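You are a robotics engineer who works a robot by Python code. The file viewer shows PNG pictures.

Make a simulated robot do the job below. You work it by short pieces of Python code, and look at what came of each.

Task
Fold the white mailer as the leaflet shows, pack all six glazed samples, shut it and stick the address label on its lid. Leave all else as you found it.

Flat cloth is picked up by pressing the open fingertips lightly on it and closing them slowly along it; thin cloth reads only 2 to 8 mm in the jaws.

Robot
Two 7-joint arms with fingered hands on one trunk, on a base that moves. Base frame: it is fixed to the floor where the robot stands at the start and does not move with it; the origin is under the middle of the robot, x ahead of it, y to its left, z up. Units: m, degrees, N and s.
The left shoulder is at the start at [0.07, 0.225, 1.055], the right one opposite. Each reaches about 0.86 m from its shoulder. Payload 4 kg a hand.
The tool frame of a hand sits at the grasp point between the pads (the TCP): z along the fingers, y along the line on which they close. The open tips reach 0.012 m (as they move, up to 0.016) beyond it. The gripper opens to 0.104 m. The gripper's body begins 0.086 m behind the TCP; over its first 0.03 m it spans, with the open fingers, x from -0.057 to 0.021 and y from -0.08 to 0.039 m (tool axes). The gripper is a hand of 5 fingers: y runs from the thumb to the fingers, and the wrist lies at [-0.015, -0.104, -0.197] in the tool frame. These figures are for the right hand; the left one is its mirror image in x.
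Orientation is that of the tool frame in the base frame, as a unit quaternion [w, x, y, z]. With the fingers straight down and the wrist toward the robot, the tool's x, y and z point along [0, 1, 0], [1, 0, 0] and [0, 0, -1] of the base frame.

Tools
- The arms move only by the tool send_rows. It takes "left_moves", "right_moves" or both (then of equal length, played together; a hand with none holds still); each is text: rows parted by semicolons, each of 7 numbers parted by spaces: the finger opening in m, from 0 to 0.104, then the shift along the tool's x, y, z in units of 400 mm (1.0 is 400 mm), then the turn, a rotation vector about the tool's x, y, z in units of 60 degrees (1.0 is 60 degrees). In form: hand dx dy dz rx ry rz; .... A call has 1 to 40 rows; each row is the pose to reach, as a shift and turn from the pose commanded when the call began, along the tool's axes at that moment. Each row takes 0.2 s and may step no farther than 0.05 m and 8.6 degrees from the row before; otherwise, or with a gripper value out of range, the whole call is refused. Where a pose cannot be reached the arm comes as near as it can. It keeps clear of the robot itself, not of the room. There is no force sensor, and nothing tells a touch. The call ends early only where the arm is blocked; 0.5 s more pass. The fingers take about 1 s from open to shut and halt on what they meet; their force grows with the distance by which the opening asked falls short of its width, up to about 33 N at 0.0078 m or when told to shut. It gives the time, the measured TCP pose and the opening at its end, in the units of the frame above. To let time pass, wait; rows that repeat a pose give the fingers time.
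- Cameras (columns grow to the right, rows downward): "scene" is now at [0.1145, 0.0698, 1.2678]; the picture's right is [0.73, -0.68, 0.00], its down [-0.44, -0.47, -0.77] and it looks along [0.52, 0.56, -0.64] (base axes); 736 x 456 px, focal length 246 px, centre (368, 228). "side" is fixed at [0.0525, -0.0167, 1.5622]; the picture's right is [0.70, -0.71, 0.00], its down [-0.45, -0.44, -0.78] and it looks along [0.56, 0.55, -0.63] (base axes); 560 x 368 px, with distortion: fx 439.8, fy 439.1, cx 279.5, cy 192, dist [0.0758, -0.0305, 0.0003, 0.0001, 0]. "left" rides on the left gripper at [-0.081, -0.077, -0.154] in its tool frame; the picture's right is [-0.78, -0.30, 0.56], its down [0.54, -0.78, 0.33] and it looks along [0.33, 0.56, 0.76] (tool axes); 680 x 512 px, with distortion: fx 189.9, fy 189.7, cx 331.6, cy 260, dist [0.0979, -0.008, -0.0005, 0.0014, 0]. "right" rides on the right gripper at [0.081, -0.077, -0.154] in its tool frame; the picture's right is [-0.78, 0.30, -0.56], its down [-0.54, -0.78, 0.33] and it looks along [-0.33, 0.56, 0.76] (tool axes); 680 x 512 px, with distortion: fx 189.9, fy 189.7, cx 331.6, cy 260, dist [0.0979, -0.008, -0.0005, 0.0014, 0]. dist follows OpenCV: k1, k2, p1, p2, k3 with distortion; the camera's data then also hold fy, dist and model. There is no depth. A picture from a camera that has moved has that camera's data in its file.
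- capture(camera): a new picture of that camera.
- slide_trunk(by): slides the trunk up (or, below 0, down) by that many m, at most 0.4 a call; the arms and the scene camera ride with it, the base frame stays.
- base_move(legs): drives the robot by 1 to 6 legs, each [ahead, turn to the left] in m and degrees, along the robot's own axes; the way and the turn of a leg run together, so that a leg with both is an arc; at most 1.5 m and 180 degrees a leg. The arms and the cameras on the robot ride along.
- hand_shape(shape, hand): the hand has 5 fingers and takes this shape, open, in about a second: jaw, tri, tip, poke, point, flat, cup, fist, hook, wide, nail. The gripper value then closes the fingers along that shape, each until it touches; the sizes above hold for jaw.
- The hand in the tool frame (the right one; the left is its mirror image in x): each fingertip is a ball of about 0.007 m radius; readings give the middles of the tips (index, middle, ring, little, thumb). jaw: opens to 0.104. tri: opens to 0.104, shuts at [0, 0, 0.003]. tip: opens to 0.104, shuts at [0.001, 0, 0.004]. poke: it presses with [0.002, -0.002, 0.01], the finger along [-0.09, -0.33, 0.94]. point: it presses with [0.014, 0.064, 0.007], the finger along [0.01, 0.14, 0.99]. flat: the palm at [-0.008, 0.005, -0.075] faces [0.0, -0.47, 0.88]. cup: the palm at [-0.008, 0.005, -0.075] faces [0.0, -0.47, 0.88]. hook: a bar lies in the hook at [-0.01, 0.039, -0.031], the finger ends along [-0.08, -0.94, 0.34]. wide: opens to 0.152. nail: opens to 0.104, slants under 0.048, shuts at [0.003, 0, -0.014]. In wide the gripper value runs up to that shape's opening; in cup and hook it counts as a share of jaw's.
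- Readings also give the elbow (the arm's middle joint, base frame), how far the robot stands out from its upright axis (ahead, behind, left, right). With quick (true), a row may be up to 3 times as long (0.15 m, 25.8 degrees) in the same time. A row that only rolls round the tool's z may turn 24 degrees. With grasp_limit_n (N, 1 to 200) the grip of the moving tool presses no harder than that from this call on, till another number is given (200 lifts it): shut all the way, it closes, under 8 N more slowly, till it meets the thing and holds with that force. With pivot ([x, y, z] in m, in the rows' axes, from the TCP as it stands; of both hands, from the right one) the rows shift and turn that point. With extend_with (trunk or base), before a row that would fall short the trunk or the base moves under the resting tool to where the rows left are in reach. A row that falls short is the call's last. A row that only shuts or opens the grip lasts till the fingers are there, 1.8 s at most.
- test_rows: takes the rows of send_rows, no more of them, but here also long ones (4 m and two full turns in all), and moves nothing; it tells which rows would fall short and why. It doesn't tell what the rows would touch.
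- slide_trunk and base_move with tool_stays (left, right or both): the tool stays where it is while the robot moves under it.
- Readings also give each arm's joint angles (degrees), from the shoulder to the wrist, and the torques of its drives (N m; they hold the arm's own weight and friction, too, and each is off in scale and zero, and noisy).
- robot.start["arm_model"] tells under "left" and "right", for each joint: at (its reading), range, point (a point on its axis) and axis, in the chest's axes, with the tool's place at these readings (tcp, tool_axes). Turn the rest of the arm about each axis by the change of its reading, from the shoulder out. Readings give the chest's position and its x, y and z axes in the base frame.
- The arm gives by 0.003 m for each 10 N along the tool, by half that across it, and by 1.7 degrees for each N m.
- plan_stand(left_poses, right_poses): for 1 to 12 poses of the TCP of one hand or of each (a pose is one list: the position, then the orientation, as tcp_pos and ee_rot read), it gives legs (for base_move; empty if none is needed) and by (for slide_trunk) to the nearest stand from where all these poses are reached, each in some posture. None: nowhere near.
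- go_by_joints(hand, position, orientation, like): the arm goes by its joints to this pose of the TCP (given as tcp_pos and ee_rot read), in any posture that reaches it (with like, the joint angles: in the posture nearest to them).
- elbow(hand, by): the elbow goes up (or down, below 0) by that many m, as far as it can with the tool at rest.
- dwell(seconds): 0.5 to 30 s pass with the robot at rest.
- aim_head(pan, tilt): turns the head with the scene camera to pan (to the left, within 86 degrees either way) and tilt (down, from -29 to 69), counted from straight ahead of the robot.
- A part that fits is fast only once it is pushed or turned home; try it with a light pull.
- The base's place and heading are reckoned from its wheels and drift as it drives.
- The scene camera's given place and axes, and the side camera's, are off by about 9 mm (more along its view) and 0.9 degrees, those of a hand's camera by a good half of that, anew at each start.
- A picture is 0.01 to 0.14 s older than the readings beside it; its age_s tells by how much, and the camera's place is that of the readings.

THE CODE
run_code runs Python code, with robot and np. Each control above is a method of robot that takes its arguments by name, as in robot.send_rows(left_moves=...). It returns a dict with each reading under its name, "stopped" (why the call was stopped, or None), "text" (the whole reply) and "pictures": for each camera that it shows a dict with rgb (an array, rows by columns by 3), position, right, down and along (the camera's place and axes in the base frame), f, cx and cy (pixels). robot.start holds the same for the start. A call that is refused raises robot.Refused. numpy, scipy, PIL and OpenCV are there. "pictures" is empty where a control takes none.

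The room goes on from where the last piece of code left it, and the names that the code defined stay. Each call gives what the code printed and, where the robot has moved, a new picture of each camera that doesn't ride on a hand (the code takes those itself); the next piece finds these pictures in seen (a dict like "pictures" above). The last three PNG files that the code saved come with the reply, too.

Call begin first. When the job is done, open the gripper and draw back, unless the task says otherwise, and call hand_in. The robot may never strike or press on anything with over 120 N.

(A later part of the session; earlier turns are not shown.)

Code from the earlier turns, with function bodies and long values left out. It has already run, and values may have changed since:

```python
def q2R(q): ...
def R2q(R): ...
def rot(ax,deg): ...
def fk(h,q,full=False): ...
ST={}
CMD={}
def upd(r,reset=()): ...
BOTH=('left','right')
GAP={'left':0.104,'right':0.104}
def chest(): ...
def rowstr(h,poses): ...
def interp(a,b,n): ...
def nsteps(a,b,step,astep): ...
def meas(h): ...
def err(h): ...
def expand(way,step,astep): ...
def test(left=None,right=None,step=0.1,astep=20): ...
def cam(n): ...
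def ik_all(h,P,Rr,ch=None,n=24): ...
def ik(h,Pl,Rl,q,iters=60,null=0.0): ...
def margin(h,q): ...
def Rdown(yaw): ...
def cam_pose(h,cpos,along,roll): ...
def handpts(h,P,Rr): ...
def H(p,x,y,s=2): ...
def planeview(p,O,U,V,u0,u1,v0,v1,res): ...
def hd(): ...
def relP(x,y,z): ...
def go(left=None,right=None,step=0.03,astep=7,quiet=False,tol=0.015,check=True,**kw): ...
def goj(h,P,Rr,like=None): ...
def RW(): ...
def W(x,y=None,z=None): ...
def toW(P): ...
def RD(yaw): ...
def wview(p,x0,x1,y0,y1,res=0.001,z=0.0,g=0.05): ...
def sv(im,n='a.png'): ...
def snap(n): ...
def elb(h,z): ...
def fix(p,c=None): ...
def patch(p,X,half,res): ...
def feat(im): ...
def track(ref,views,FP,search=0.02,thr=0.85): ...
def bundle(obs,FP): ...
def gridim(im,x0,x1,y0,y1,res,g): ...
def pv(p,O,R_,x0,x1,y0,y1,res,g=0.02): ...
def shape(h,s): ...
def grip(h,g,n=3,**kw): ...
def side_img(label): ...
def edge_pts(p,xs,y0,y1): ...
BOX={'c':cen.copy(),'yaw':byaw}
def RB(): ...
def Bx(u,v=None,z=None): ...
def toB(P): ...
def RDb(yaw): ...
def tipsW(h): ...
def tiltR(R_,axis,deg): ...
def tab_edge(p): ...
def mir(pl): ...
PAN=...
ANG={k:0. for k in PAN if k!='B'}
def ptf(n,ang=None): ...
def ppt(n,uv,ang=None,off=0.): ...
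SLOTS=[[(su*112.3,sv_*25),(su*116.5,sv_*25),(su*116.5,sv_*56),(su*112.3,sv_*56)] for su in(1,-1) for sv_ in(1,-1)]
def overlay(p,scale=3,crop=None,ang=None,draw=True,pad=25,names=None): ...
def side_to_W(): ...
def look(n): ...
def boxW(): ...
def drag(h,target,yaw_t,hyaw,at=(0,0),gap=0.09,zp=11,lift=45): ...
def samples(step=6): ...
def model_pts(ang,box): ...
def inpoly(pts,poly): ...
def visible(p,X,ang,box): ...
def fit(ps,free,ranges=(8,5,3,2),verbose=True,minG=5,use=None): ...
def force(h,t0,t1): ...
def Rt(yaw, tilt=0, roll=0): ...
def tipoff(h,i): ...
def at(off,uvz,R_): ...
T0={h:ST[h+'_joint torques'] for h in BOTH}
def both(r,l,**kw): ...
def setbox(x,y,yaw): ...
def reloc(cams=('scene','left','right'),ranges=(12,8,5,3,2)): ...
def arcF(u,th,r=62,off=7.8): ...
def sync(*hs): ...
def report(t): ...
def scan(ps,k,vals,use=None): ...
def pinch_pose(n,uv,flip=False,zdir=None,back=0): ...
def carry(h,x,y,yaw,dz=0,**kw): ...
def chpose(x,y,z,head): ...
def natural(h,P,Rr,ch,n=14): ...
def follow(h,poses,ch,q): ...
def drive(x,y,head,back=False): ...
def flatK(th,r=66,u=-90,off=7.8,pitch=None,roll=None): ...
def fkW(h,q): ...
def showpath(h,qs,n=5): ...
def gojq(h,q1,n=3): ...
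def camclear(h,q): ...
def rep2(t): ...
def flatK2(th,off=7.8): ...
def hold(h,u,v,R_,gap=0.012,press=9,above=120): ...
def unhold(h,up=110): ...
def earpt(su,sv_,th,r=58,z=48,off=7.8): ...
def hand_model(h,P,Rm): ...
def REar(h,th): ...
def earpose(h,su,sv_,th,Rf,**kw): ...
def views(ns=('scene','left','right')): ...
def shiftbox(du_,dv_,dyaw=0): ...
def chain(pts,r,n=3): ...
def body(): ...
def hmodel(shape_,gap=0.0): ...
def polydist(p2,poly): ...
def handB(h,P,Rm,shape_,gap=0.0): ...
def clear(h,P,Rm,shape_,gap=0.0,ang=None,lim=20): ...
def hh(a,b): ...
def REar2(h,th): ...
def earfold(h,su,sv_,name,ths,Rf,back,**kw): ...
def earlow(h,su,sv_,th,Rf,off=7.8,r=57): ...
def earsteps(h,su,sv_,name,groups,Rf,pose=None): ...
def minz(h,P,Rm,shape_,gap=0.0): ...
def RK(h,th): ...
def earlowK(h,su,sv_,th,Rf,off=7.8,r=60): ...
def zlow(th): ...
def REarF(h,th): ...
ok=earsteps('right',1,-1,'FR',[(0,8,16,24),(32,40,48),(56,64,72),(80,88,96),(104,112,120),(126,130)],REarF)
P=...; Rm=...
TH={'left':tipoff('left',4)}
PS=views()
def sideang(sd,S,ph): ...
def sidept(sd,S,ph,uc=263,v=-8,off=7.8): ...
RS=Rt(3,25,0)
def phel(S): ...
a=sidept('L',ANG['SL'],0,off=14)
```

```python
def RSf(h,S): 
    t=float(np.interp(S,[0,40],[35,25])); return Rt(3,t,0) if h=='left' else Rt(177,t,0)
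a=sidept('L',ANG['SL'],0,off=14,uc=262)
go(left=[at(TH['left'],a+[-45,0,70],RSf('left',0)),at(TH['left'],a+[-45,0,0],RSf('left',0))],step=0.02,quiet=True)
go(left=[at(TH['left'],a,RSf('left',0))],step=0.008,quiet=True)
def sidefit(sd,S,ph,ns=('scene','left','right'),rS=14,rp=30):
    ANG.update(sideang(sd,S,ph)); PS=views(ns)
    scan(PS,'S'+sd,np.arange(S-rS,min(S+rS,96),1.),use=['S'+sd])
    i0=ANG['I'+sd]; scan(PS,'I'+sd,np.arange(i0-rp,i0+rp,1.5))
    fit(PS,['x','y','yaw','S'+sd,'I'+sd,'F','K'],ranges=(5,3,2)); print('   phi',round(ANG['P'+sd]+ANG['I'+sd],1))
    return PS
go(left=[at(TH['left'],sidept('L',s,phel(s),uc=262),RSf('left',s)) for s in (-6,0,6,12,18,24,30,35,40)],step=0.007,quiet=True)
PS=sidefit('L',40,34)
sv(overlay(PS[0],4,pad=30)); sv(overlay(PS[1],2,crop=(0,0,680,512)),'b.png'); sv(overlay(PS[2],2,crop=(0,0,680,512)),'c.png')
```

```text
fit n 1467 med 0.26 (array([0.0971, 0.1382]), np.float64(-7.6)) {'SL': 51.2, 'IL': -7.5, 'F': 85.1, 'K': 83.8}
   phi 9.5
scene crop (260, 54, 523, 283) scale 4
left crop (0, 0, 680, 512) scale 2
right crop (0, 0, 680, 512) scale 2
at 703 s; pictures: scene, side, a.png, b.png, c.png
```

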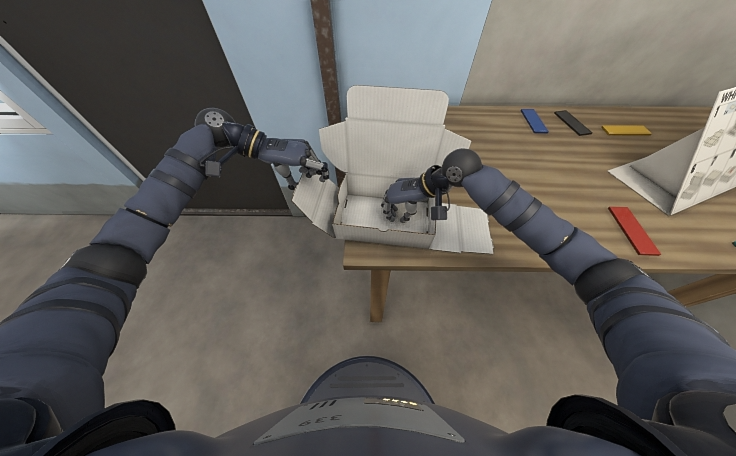

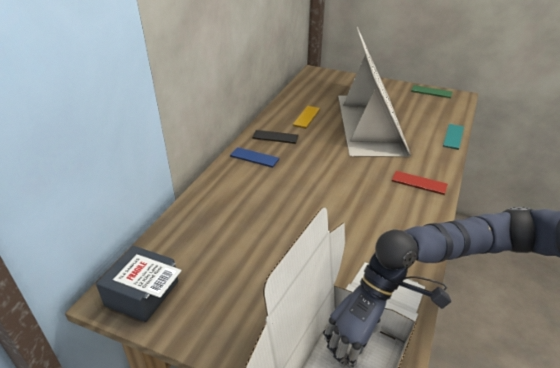

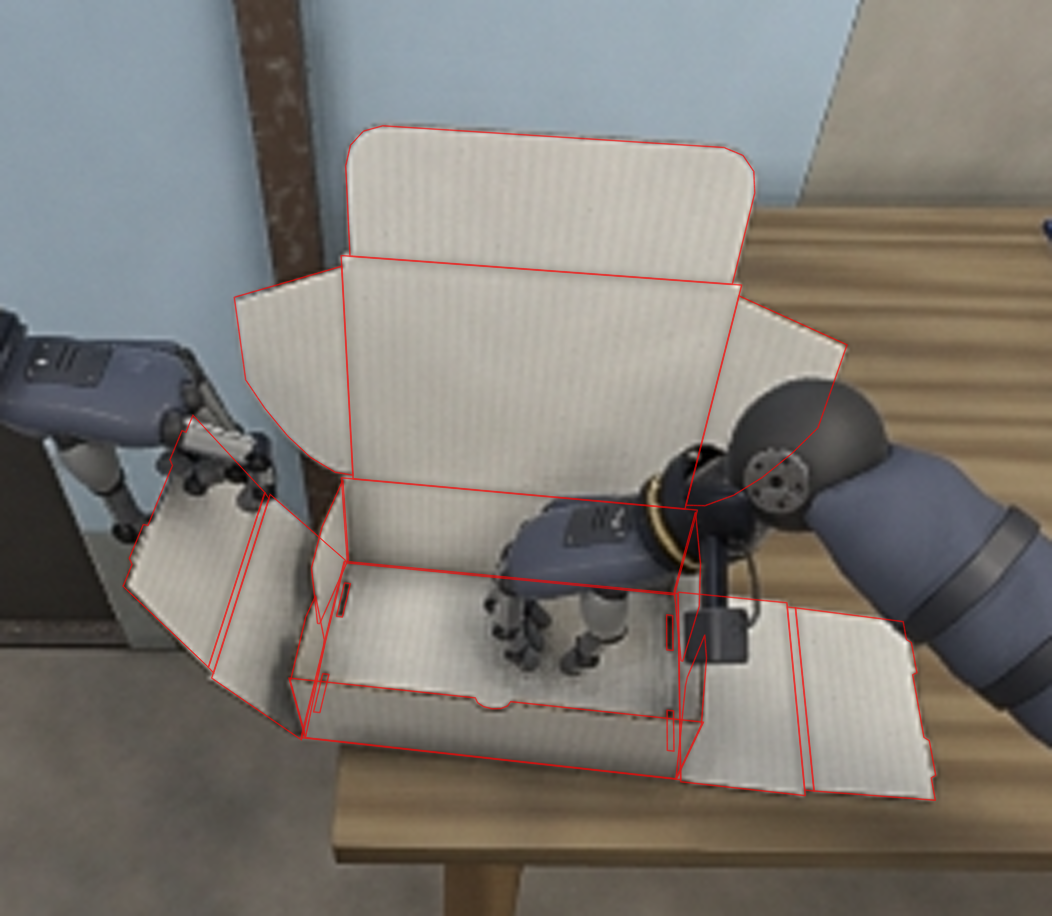

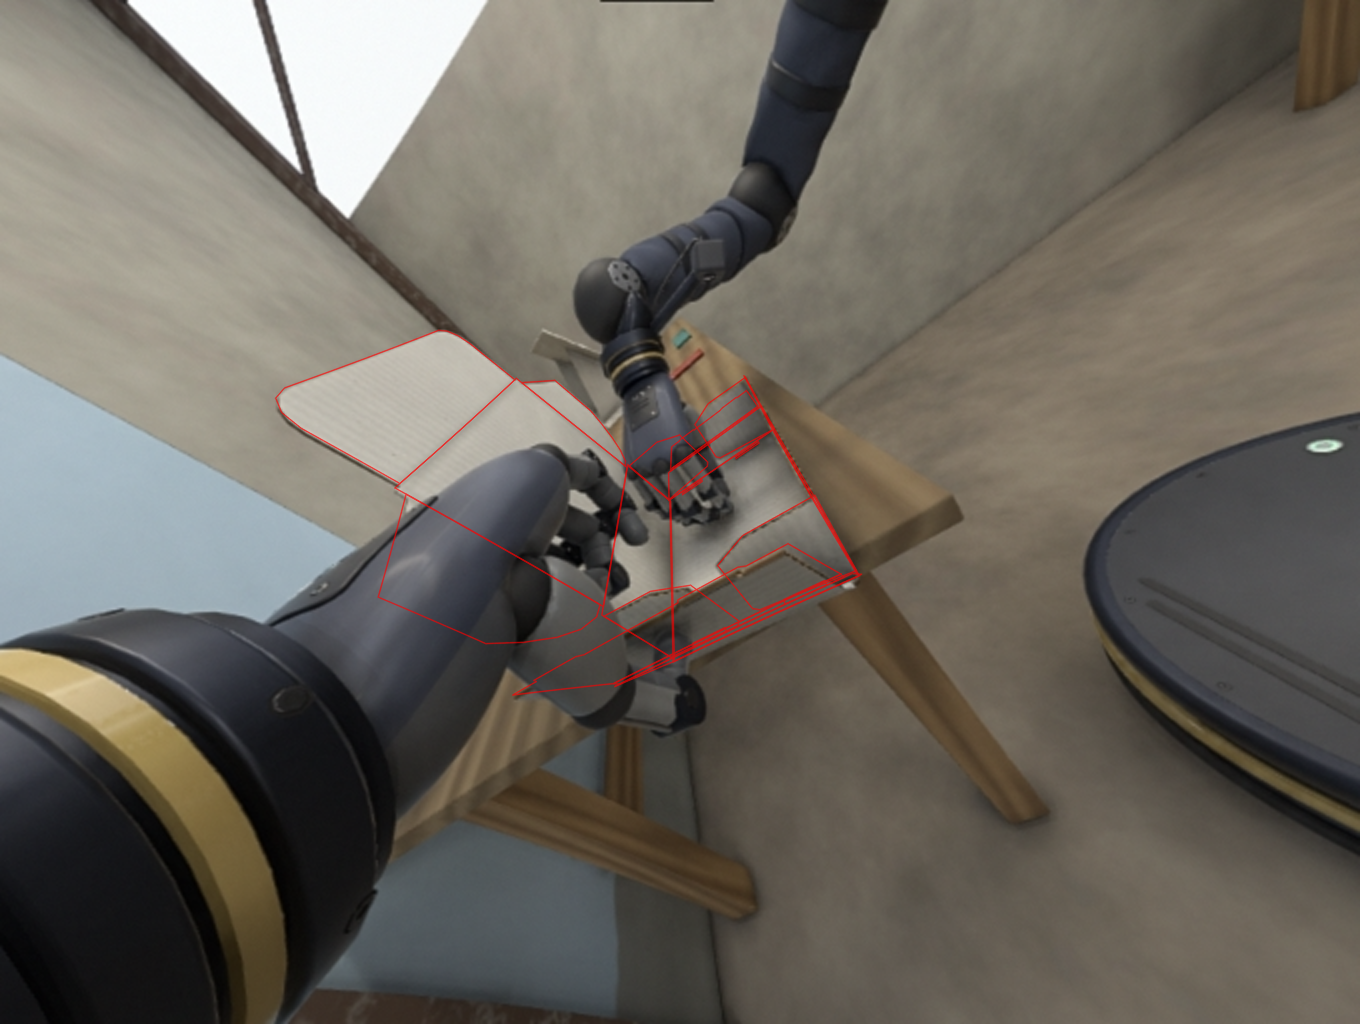

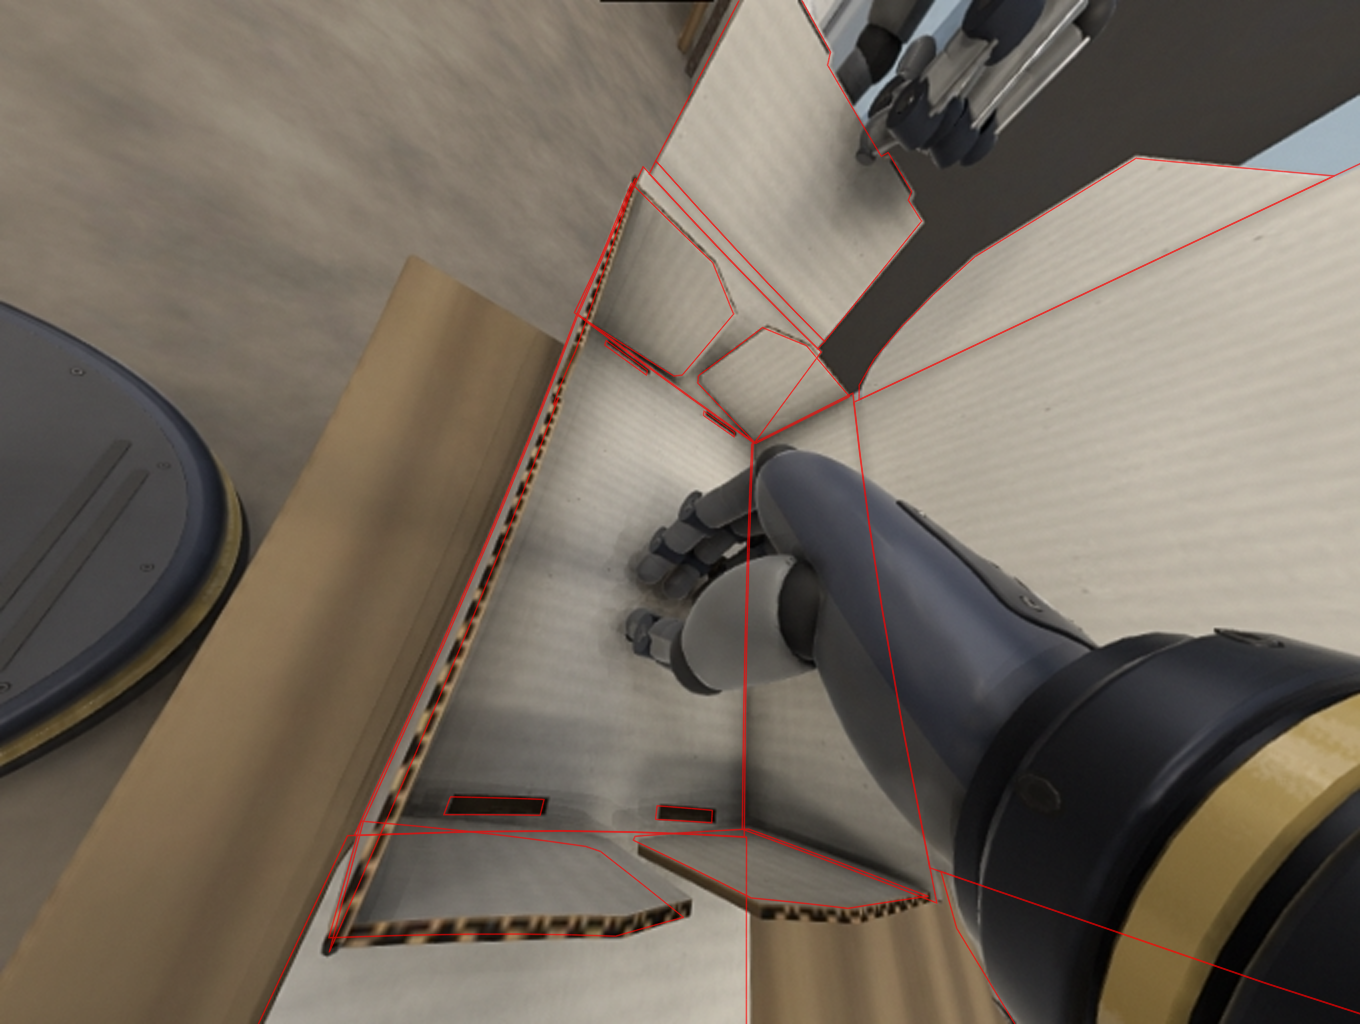

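```python
import inspect
print(ANG); print(BOX)
for h in BOTH: print(h, CMD[h], GAP[h])
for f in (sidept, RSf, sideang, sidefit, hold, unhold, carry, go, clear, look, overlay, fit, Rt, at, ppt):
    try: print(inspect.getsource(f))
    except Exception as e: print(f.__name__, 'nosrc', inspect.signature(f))
```

```text
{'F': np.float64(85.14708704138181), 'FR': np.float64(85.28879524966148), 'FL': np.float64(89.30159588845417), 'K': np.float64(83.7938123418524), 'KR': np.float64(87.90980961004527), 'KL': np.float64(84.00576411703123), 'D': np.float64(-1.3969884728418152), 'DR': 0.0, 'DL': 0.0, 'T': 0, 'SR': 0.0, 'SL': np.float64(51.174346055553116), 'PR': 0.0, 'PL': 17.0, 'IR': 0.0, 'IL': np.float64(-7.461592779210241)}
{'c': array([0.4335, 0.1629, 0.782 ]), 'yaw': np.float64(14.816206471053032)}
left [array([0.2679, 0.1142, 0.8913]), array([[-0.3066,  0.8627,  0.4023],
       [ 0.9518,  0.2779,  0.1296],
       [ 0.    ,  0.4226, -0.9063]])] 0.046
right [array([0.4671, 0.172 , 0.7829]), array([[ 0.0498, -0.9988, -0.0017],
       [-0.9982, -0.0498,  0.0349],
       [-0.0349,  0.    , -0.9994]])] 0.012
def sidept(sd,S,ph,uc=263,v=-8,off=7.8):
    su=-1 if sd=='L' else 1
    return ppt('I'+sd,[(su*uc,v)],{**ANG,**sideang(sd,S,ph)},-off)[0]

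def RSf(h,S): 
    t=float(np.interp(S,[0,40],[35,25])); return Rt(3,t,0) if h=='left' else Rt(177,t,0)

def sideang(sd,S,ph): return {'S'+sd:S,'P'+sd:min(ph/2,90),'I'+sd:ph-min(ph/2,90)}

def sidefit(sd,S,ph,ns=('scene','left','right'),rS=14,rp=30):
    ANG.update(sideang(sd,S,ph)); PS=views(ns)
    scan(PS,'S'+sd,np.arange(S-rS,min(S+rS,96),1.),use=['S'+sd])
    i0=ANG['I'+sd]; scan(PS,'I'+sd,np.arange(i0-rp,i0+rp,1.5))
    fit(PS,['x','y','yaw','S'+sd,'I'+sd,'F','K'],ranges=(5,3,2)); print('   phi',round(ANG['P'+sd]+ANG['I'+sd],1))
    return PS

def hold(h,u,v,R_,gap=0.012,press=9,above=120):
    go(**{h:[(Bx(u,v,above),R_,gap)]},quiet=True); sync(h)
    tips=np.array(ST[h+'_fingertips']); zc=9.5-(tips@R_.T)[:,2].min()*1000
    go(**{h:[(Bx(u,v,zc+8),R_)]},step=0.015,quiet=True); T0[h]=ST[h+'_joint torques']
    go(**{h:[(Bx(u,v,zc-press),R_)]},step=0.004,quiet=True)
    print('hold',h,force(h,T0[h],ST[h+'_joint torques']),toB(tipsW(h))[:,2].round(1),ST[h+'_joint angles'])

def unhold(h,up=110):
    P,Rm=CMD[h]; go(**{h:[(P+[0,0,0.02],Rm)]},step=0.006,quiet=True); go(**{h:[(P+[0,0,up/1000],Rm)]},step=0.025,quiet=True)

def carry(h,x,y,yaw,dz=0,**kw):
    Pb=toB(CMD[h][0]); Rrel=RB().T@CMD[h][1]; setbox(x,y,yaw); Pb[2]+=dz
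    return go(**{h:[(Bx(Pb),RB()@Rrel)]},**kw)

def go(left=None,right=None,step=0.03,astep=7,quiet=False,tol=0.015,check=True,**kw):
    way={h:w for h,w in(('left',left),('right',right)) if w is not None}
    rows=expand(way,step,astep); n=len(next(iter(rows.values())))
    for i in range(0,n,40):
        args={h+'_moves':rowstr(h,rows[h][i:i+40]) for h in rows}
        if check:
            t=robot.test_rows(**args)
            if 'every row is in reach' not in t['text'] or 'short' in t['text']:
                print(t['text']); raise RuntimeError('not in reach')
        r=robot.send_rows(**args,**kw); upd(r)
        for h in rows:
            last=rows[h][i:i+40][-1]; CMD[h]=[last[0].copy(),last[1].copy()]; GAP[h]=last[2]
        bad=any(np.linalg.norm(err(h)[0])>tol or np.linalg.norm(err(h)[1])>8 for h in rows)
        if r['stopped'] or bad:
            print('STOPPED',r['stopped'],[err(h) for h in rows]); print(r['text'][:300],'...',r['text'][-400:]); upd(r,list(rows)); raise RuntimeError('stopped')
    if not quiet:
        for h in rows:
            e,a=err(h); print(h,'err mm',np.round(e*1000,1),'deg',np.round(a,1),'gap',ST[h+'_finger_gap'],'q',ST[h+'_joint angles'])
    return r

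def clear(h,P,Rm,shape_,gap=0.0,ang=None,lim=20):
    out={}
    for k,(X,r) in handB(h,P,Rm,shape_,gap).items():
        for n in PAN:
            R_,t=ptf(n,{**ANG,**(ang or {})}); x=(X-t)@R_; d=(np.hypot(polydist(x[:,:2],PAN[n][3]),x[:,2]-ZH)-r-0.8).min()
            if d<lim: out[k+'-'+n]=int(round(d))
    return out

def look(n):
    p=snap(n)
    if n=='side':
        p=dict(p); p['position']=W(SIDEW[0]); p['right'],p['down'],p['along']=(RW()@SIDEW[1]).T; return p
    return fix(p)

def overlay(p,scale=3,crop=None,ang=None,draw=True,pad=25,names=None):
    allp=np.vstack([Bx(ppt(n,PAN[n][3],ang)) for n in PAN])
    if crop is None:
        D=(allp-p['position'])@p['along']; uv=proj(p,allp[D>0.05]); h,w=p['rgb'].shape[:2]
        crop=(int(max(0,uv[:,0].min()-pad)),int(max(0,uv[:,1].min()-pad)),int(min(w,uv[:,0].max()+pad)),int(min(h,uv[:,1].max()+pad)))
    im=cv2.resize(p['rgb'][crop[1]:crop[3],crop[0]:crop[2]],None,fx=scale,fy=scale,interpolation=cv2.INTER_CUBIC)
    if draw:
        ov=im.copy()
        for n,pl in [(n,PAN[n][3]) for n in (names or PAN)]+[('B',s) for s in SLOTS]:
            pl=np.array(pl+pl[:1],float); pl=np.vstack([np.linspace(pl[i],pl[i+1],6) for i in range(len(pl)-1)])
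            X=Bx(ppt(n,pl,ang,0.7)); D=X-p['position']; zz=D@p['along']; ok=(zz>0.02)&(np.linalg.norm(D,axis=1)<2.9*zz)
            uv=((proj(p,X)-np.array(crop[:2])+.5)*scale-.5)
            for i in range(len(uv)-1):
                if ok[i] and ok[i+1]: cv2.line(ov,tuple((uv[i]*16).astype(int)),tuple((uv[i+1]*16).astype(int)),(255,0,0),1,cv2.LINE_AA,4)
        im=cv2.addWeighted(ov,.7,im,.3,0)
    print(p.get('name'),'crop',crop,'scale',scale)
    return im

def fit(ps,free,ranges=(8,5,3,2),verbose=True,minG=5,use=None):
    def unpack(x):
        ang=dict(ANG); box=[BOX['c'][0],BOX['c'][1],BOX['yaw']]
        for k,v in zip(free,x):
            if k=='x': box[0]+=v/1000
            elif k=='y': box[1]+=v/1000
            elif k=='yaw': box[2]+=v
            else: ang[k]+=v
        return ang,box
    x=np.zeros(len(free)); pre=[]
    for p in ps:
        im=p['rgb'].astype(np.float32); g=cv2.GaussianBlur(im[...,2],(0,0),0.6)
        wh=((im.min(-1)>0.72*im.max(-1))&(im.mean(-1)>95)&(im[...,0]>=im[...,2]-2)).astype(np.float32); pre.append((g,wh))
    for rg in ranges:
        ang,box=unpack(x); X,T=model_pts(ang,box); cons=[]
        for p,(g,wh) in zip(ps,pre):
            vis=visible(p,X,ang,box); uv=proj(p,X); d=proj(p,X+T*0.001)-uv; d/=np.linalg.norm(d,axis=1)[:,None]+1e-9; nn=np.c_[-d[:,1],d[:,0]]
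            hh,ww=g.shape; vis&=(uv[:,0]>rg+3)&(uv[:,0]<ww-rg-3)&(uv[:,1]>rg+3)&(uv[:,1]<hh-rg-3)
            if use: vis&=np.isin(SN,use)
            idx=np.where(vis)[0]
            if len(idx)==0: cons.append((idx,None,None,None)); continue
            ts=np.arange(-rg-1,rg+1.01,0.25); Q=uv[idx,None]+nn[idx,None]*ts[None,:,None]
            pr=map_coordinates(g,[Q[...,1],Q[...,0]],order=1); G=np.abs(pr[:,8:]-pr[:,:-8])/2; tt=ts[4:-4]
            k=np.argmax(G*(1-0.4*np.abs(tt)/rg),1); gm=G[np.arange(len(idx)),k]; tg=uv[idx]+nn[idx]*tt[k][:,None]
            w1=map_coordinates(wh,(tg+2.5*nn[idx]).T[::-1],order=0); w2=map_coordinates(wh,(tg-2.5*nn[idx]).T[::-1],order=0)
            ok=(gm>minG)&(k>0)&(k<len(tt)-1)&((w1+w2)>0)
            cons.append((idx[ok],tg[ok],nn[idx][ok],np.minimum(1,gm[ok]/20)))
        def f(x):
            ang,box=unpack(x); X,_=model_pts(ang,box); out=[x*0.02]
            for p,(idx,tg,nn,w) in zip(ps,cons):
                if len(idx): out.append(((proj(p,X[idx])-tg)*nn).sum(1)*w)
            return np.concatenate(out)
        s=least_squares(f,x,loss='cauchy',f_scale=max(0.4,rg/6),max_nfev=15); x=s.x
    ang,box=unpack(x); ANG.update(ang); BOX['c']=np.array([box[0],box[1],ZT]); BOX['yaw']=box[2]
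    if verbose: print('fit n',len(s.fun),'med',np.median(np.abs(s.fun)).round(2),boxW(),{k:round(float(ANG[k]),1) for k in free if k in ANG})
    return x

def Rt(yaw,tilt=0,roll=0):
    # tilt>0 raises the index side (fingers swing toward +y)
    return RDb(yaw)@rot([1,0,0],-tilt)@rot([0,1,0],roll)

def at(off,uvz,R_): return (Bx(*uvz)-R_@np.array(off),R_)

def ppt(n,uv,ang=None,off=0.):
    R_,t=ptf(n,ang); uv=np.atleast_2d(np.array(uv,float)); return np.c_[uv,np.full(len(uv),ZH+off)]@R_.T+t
at 703 s; pictures: none, as the robot has not moved
```

```python
PS=views(('scene','side','left'))
for p in PS: sv(overlay(p,scale=3 if p.get('name')!='left' else 1.5),p['name']+'_o')
print(toB(tipsW('left')).round(1)); print(ST['left_joint angles'],ST['right_joint angles'])
for k in PAN: print(k,PAN[k])
print(SLOTS)
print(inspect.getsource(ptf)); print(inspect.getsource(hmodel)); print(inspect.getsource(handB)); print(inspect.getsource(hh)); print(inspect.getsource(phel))
```

```text
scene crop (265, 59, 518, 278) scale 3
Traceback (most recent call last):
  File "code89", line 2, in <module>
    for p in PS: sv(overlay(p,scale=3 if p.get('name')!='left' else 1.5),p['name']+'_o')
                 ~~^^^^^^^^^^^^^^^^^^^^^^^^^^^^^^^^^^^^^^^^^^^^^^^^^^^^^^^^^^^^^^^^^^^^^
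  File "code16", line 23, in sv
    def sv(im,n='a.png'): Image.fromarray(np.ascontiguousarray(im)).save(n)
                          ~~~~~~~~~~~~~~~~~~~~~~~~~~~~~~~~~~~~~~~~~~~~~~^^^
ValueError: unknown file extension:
at 703 s; pictures: none, as the robot has not moved
```

```python
for p in PS: sv(overlay(p,scale=3 if p.get('name')!='left' else 1.5),p['name']+'_o.png')
print(toB(tipsW('left')).round(1)); print(ST['left_joint angles'],ST['right_joint angles'])
for k in PAN: print(k,PAN[k])
print(SLOTS)
```

```text
scene crop (265, 59, 518, 278) scale 3
side crop (216, 181, 450, 368) scale 3
left crop (112, 140, 455, 372) scale 1.5
[[-150.7   -4.2  136.2]
 [-195.6    4.2  151.8]
 [-202.8   18.9  157.3]
 [-206.8   29.8  164.1]
 [-205.4   -7.7  110.6]]
[51.6, 34.9, -40.7, 77.6, 111.3, -80.4, -68.4] [45.4, 35.0, -51.2, 98.5, 69.0, -67.5, -25.2]
B (None, None, None, [(-120.5, -76.5), (120.5, -76.5), (120.5, 76.5), (-120.5, 76.5)])
F ('B', (0, -76.5), (-1, 0), [(-118, -76.5), (118, -76.5), (118, -151), (np.float64(10.0), np.float64(-151.0)), (np.float64(8.660254037844387), np.float64(-145.75)), (np.float64(5.000000000000001), np.float64(-141.9067332602634)), (np.float64(6.123233995736766e-16), np.float64(-140.5)), (np.float64(-4.999999999999998), np.float64(-141.9067332602634)), (np.float64(-8.660254037844386), np.float64(-145.75)), (np.float64(-10.0), np.float64(-151.0)), (-118, -151)])
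FR ('F', (118, 0), (0, -1), [(118, -79), (186, -79), (190, -83), (190, -133), (165, -146), (118, -149)])
FL ('F', (-118, 0), (0, 1), [(-118, -79), (-186, -79), (-190, -83), (-190, -133), (-165, -146), (-118, -149)])
K ('B', (0, 76.5), (1, 0), [(-118, 76.5), (118, 76.5), (118, 152), (-118, 152)])
KR ('K', (118, 0), (0, -1), [(118, 79.6), (186, 79.6), (190, 83.6), (190, 133.6), (165, 146.6), (118, 149.6)])
KL ('K', (-118, 0), (0, 1), [(-118, 79.6), (-186, 79.6), (-190, 83.6), (-190, 133.6), (-165, 146.6), (-118, 149.6)])
D ('K', (0, 152), (1, 0), [(-110, 152), (110, 152), (110, 301), (-110, 301)])
DR ('D', (110, 0), (0, -1), [(110, 155), (122, 156), (138, 166), (152, 181), (165, 200), (175, 219), (175, 272), (110, 295)])
DL ('D', (-110, 0), (0, 1), [(-110, 155), (-122, 156), (-138, 166), (-152, 181), (-165, 200), (-175, 219), (-175, 272), (-110, 295)])
T ('D', (0, 301), (1, 0), [(-105, 301), (105, 301), (105, 348), (102, 358), (95, 365), (85, 368), (-85, 368), (-95, 365), (-102, 358), (-105, 348)])
SR ('B', (120.5, 0), (0, -1), [(120.5, -78), (196.5, -78), (196.5, 78), (120.5, 78)])
SL ('B', (-120.5, 0), (0, 1), [(-120.5, -78), (-196.5, -78), (-196.5, 78), (-120.5, 78)])
PR ('SR', (196.5, 0), (0, -1), [(196.5, -74), (202.2, -74), (202.2, 74), (196.5, 74)])
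PL ('SL', (-196.5, 0), (0, 1), [(-196.5, -74), (-202.2, -74), (-202.2, 74), (-196.5, 74)])
IR ('PR', (202.2, 0), (0, -1), [(202.2, -74), (275.5, -71), (275.5, -55), (278.5, -53), (278.5, -27), (275.5, -25), (275.5, 25), (278.5, 27), (278.5, 53), (275.5, 55), (275.5, 71), (202.2, 74)])
IL ('PL', (-202.2, 0), (0, 1), [(-202.2, -74), (-275.5, -71), (-275.5, -55), (-278.5, -53), (-278.5, -27), (-275.5, -25), (-275.5, 25), (-278.5, 27), (-278.5, 53), (-275.5, 55), (-275.5, 71), (-202.2, 74)])
[[(112.3, 25), (116.5, 25), (116.5, 56), (112.3, 56)], [(112.3, -25), (116.5, -25), (116.5, -56), (112.3, -56)], [(-112.3, 25), (-116.5, 25), (-116.5, 56), (-112.3, 56)], [(-112.3, -25), (-116.5, -25), (-116.5, -56), (-112.3, -56)]]
at 703 s; pictures: scene_o.png, side_o.png, left_o.png
```

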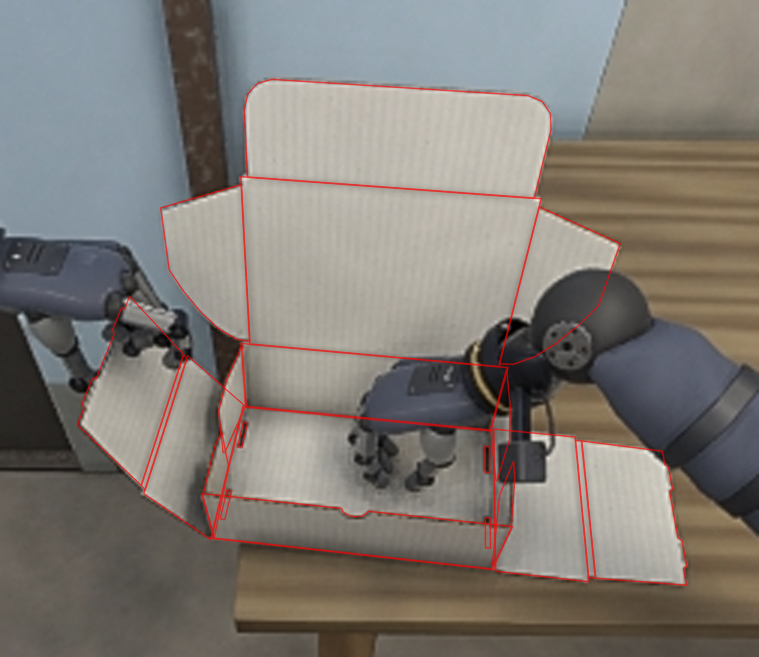

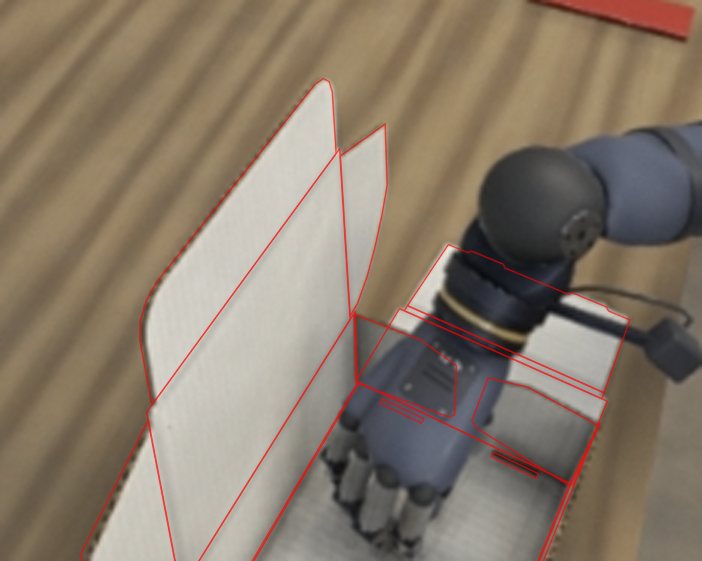

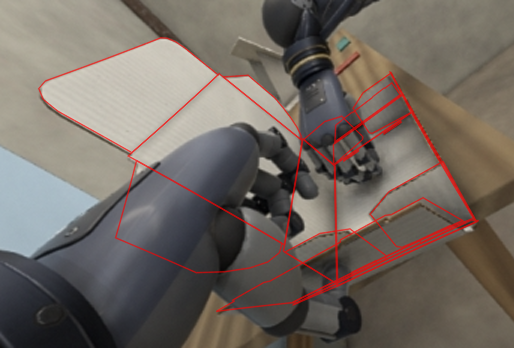

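```python
h='left'
print(TH)
def sidepose(sd,S,ph,uc=262,v=-8):
    h='left' if sd=='L' else 'right'
    return at(TH[h],sidept(sd,S,ph,uc,v),RSf(h,S))
for S,ph in [(52,10),(60,10),(70,10),(80,10),(90,12),(90,25),(90,40)]:
    P,Rm=sidepose('L',S,ph)
    print(S,ph,sidept('L',S,ph,262).round(0),clear(h,P,Rm,'nail',0.046,sideang('L',S,ph)),hh((P,Rm,'nail',0.046),(*CMD['right'],'jaw',0.012)))
T0['left']=ST['left_joint torques']
go(left=[sidepose('L',S,10) for S in (55,60,65,70)],step=0.008)
PS=sidefit('L',70,10)
sv(overlay(PS[0]),'a.png'); sv(overlay(PS[1],1.5),'b.png'); sv(overlay(PS[2],1.5),'c.png')
```

```text
{'left': array([-0.0015, -0.0303, -0.0146])}
52 10 [-205.   -8.  115.] {'rest-IL': 16, 'thumb-IL': -1} (134, 'index', 'body')
60 10 [-189.   -8.  125.] {'rest-IL': 15, 'thumb-IL': -1} (124, 'index', 'body')
70 10 [-166.   -8.  135.] {'rest-IL': 13, 'thumb-IL': -1} (112, 'index', 'body')
80 10 [-142.   -8.  141.] {'rest-IL': 13, 'thumb-IL': -1} (99, 'index', 'body')
90 12 [-115.   -8.  143.] {'rest-IL': 13, 'thumb-IL': -1} (85, 'index', 'body')
90 25 [-101.   -8.  140.] {'rest-IL': 14, 'thumb-IL': -1} (74, 'index', 'body')
90 40 [-86.  -8. 133.] {'rest-IL': 16, 'thumb-IL': -1} (60, 'index', 'body')
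left err mm [-0.2  0.9  1.8] deg [ 0.2  0.1 -0.1] gap 0.0454 q [53.7, 32.3, -41.6, 81.6, 109.2, -78.0, -61.7]
fit n 1501 med 0.3 (array([0.0969, 0.1383]), np.float64(-7.68)) {'SL': 69.5, 'IL': 7.7, 'F': 84.7, 'K': 84.2}
   phi 12.7
scene crop (284, 60, 518, 278) scale 3
left crop (111, 157, 480, 396) scale 1.5
right crop (0, 0, 680, 512) scale 1.5
at 705 s; pictures: scene, side, a.png, b.png, c.png
```

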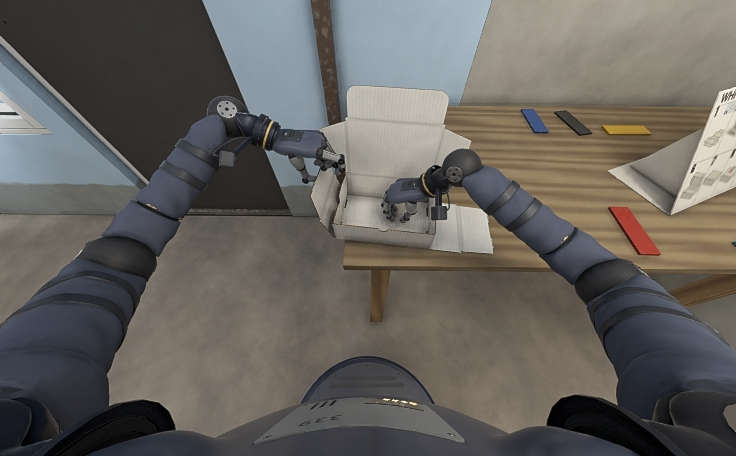

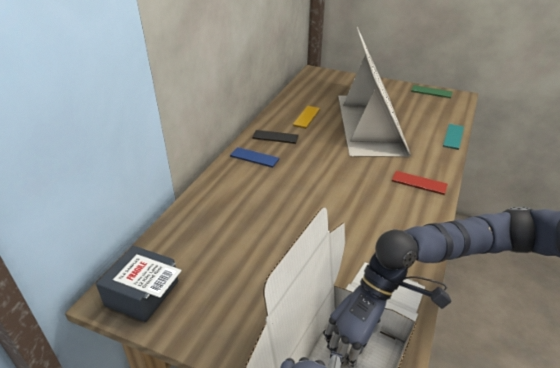

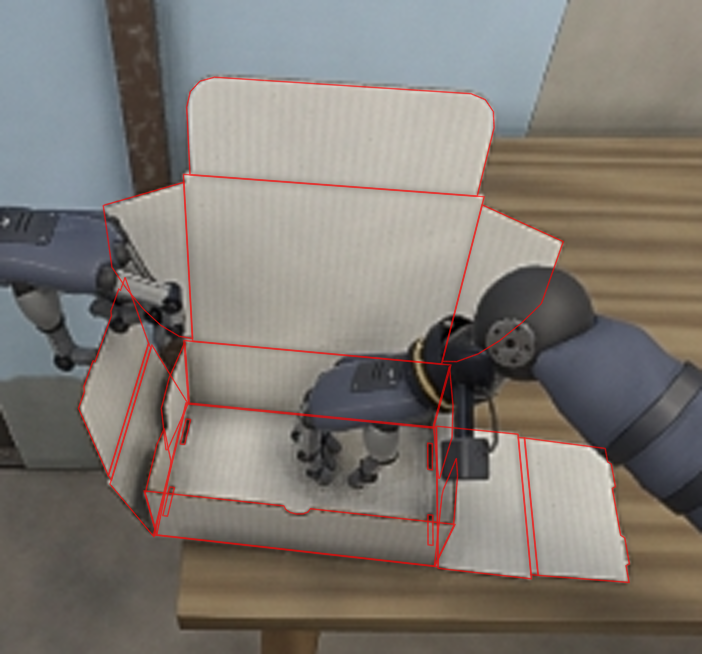

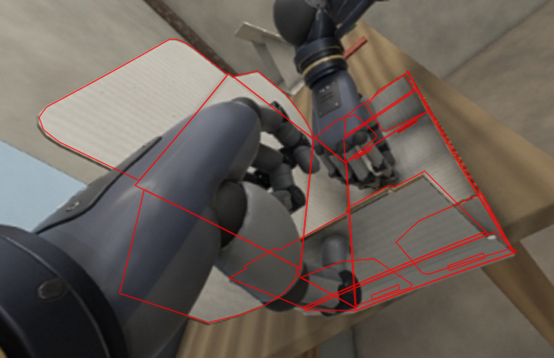

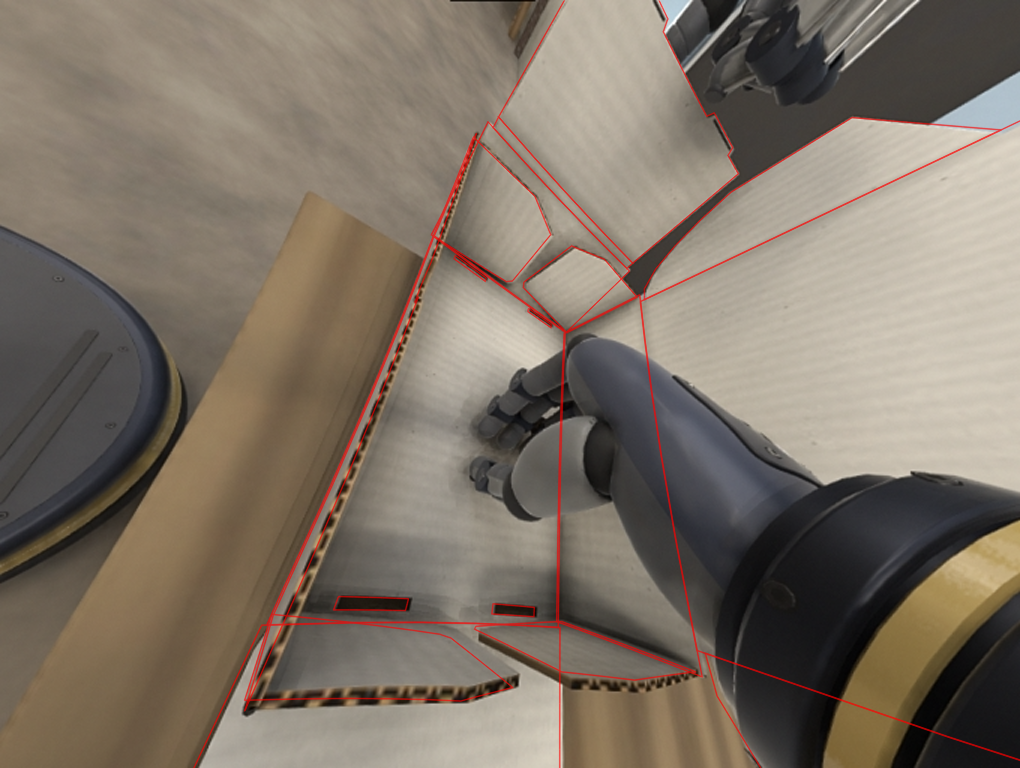

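```python
go(left=[sidepose('L',S,ph) for S,ph in ((75,12),(80,12),(85,12),(90,13),(90,20),(90,27))],step=0.008)
PS=sidefit('L',90,27)
sv(overlay(PS[0]),'a.png'); sv(overlay(PS[1],1.5),'b.png'); sv(overlay(PS[2],2.5,crop=(230,20,560,300)),'c.png')
```

```text
left err mm [0.8 1.4 2.2] deg [0.3 0.2 0.1] gap 0.0453 q [55.0, 26.8, -45.5, 84.6, 104.7, -72.4, -55.2]
fit n 1313 med 0.28 (array([0.0965, 0.1381]), np.float64(-7.79)) {'SL': 89.7, 'IL': 3.1, 'F': 84.7, 'K': 83.8}
   phi 16.6
scene crop (293, 59, 518, 279) scale 3
left crop (21, 172, 526, 512) scale 1.5
right crop (230, 20, 560, 300) scale 2.5
at 708 s; pictures: scene, side, a.png, b.png, c.png
```

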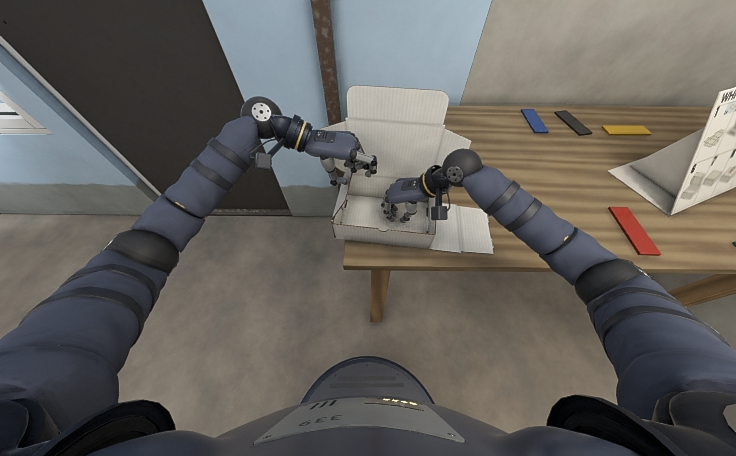

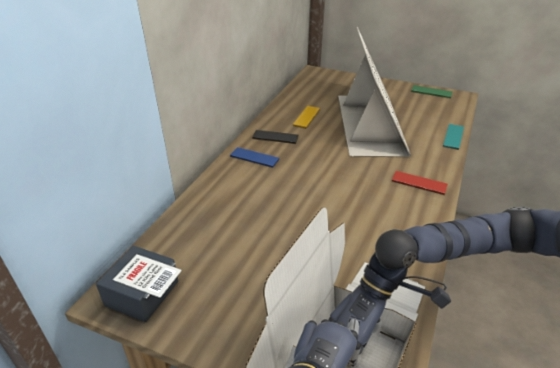

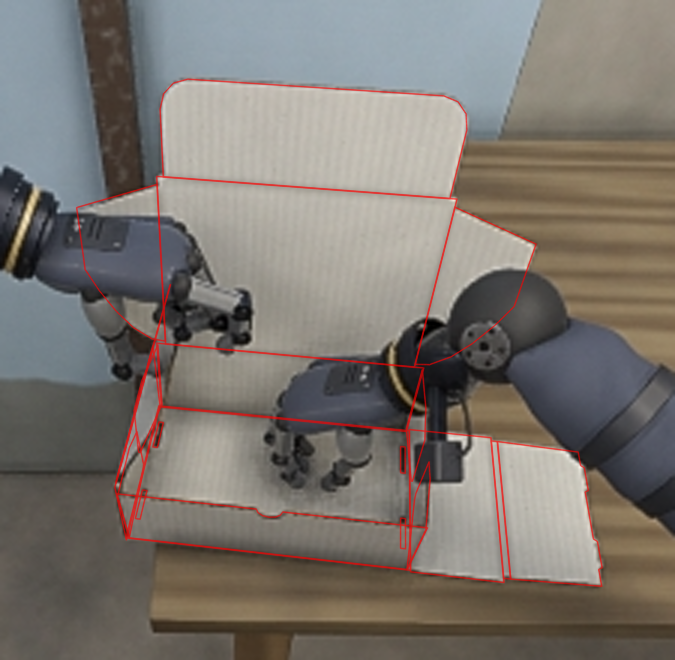

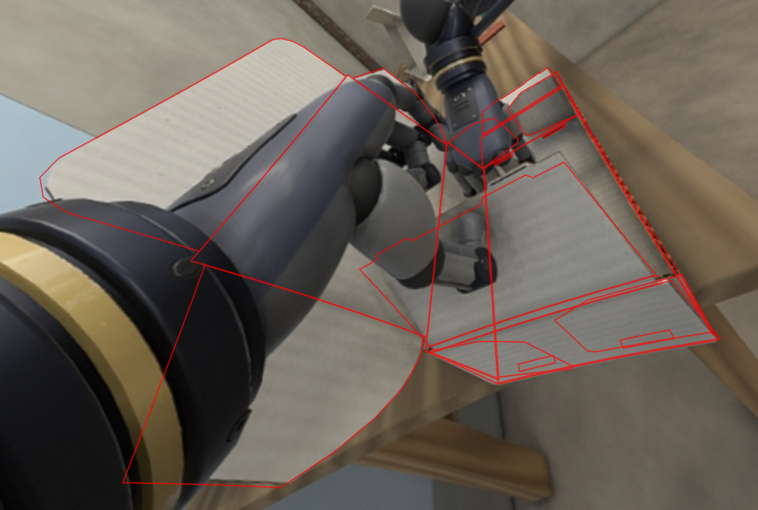

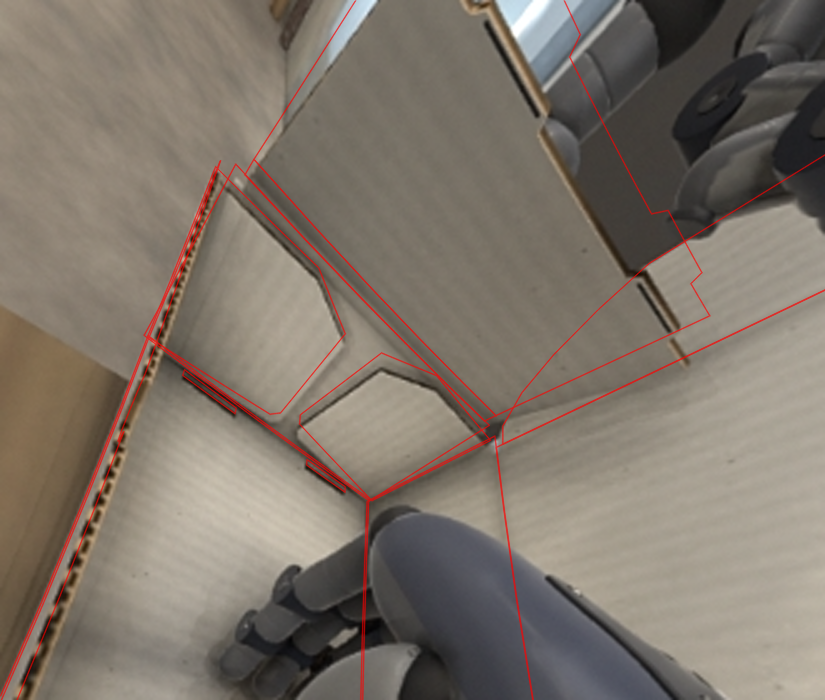

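```python
go(left=[sidepose('L',S,ph) for S,ph in ((90,15),(80,12),(70,8),(60,6))],step=0.012)
PS=sidefit('L',60,6)
print(ANG['SL'])
go(left=[sidepose('L',56,4)],step=0.008)
PS=sidefit('L',57,4)
sv(overlay(PS[0]),'a.png'); sv(overlay(PS[1],1.5),'b.png'); sv(overlay(PS[2],2.5,crop=(230,20,560,300)),'c.png')
```

```text
left err mm [-0.8  0.7  1. ] deg [0.2 0.1 0.1] gap 0.046 q [52.6, 34.5, -41.1, 79.2, 111.1, -79.6, -65.9]
fit n 1461 med 0.31 (array([0.0971, 0.1385]), np.float64(-7.81)) {'SL': 60.3, 'IL': 2.9, 'F': 83.8, 'K': 83.8}
   phi 5.9
60.25895162950497
left err mm [ 1.3 -0.5  0.4] deg [0.2 0.1 0.1] gap 0.046 q [52.1, 34.9, -40.8, 78.2, 111.3, -80.2, -67.4]
fit n 1517 med 0.27 (array([0.0974, 0.1386]), np.float64(-7.75)) {'SL': 57.6, 'IL': 1.0, 'F': 84.7, 'K': 84.1}
   phi 3.0
scene crop (267, 60, 518, 278) scale 3
left crop (119, 144, 458, 371) scale 1.5
right crop (230, 20, 560, 300) scale 2.5
at 711 s; pictures: scene, side, a.png, b.png, c.png
```

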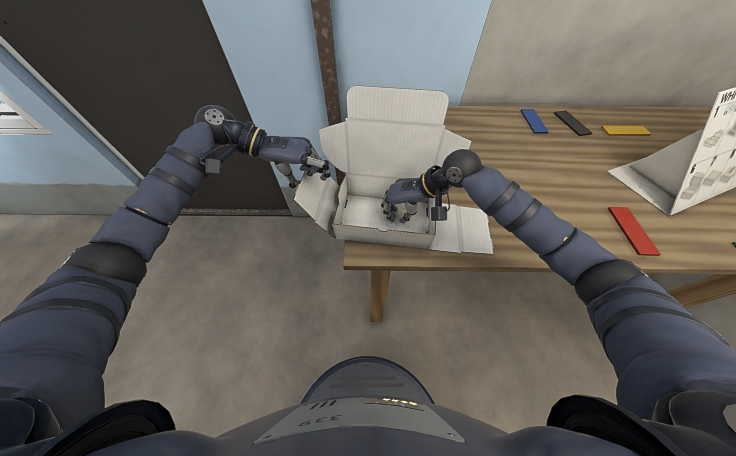

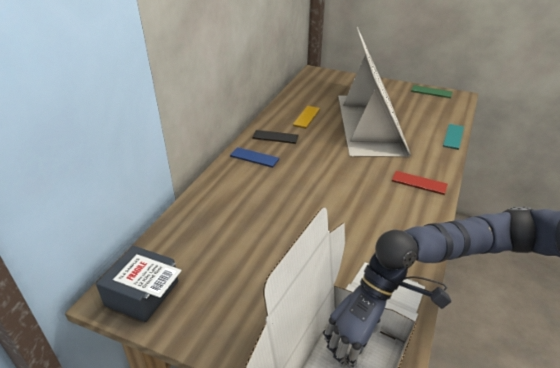

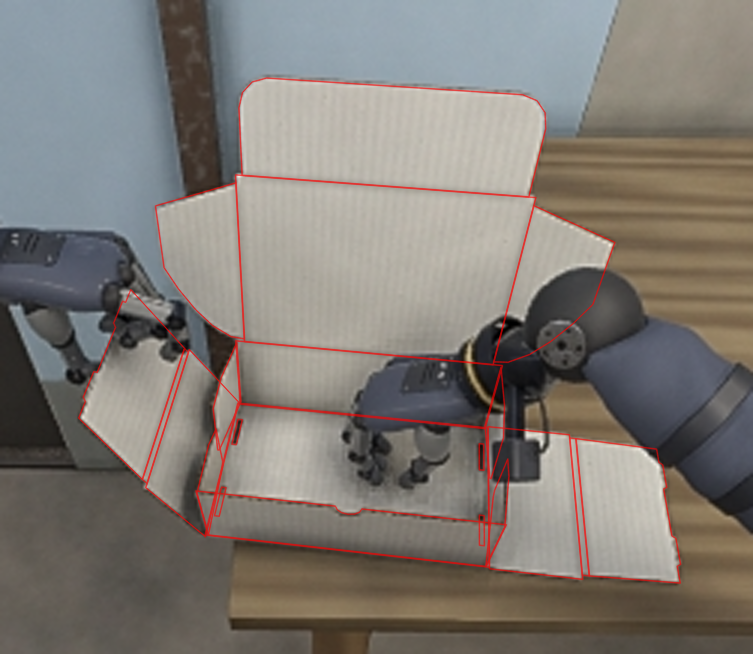

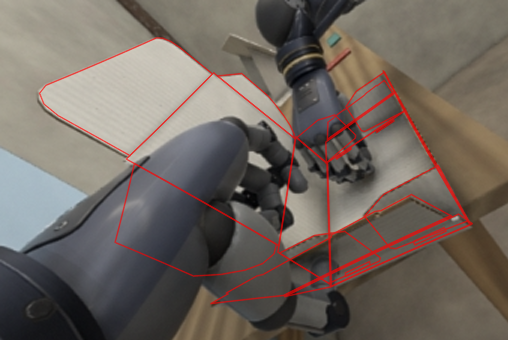

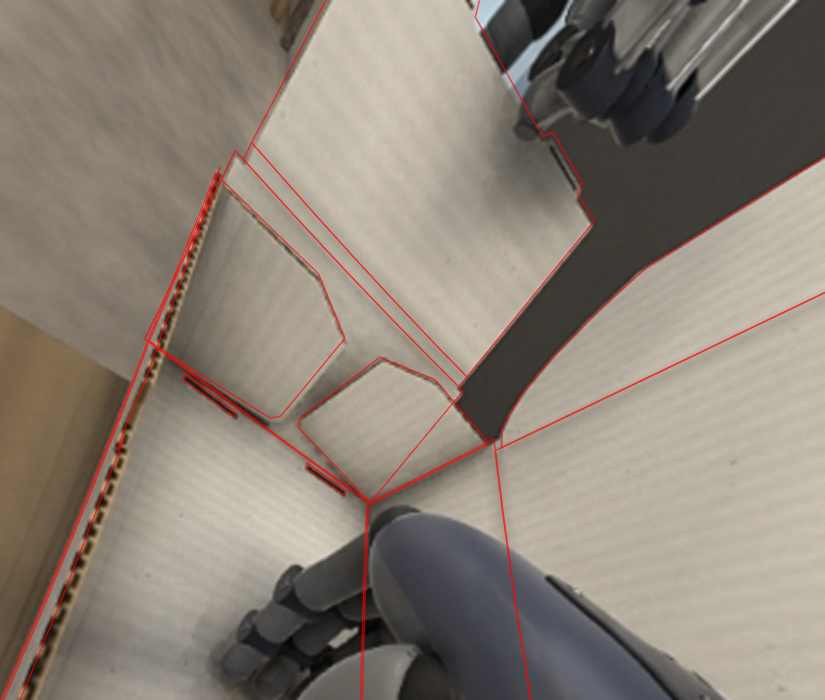

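```python
go(left=[sidepose('L',55,3,uc=262),sidepose('L',54,2,uc=300)],step=0.008)
P,Rm=CMD['left']; go(left=[(P+[0,0,0.08],Rm)])
unhold('right',up=130); sync(*BOTH)
PS=sidefit('L',52,2)
sv(overlay(PS[0]),'a.png')
```

```text
left err mm [ 1.9 -1.1  2.7] deg [0.2 0.1 0.1] gap 0.046 q [54.5, 36.8, -38.9, 77.1, 113.2, -84.0, -66.8]
left err mm [0.4 0.2 0.9] deg [0.2 0.1 0.1] gap 0.046 q [62.4, 37.0, -38.0, 78.2, 115.3, -87.5, -58.7]
fit n 1971 med 0.34 (array([0.0975, 0.1378]), np.float64(-7.56)) {'SL': 56.8, 'IL': 3.0, 'F': 86.0, 'K': 83.9}
   phi 4.0
scene crop (267, 61, 518, 279) scale 3
at 717 s; pictures: scene, side, a.png
```

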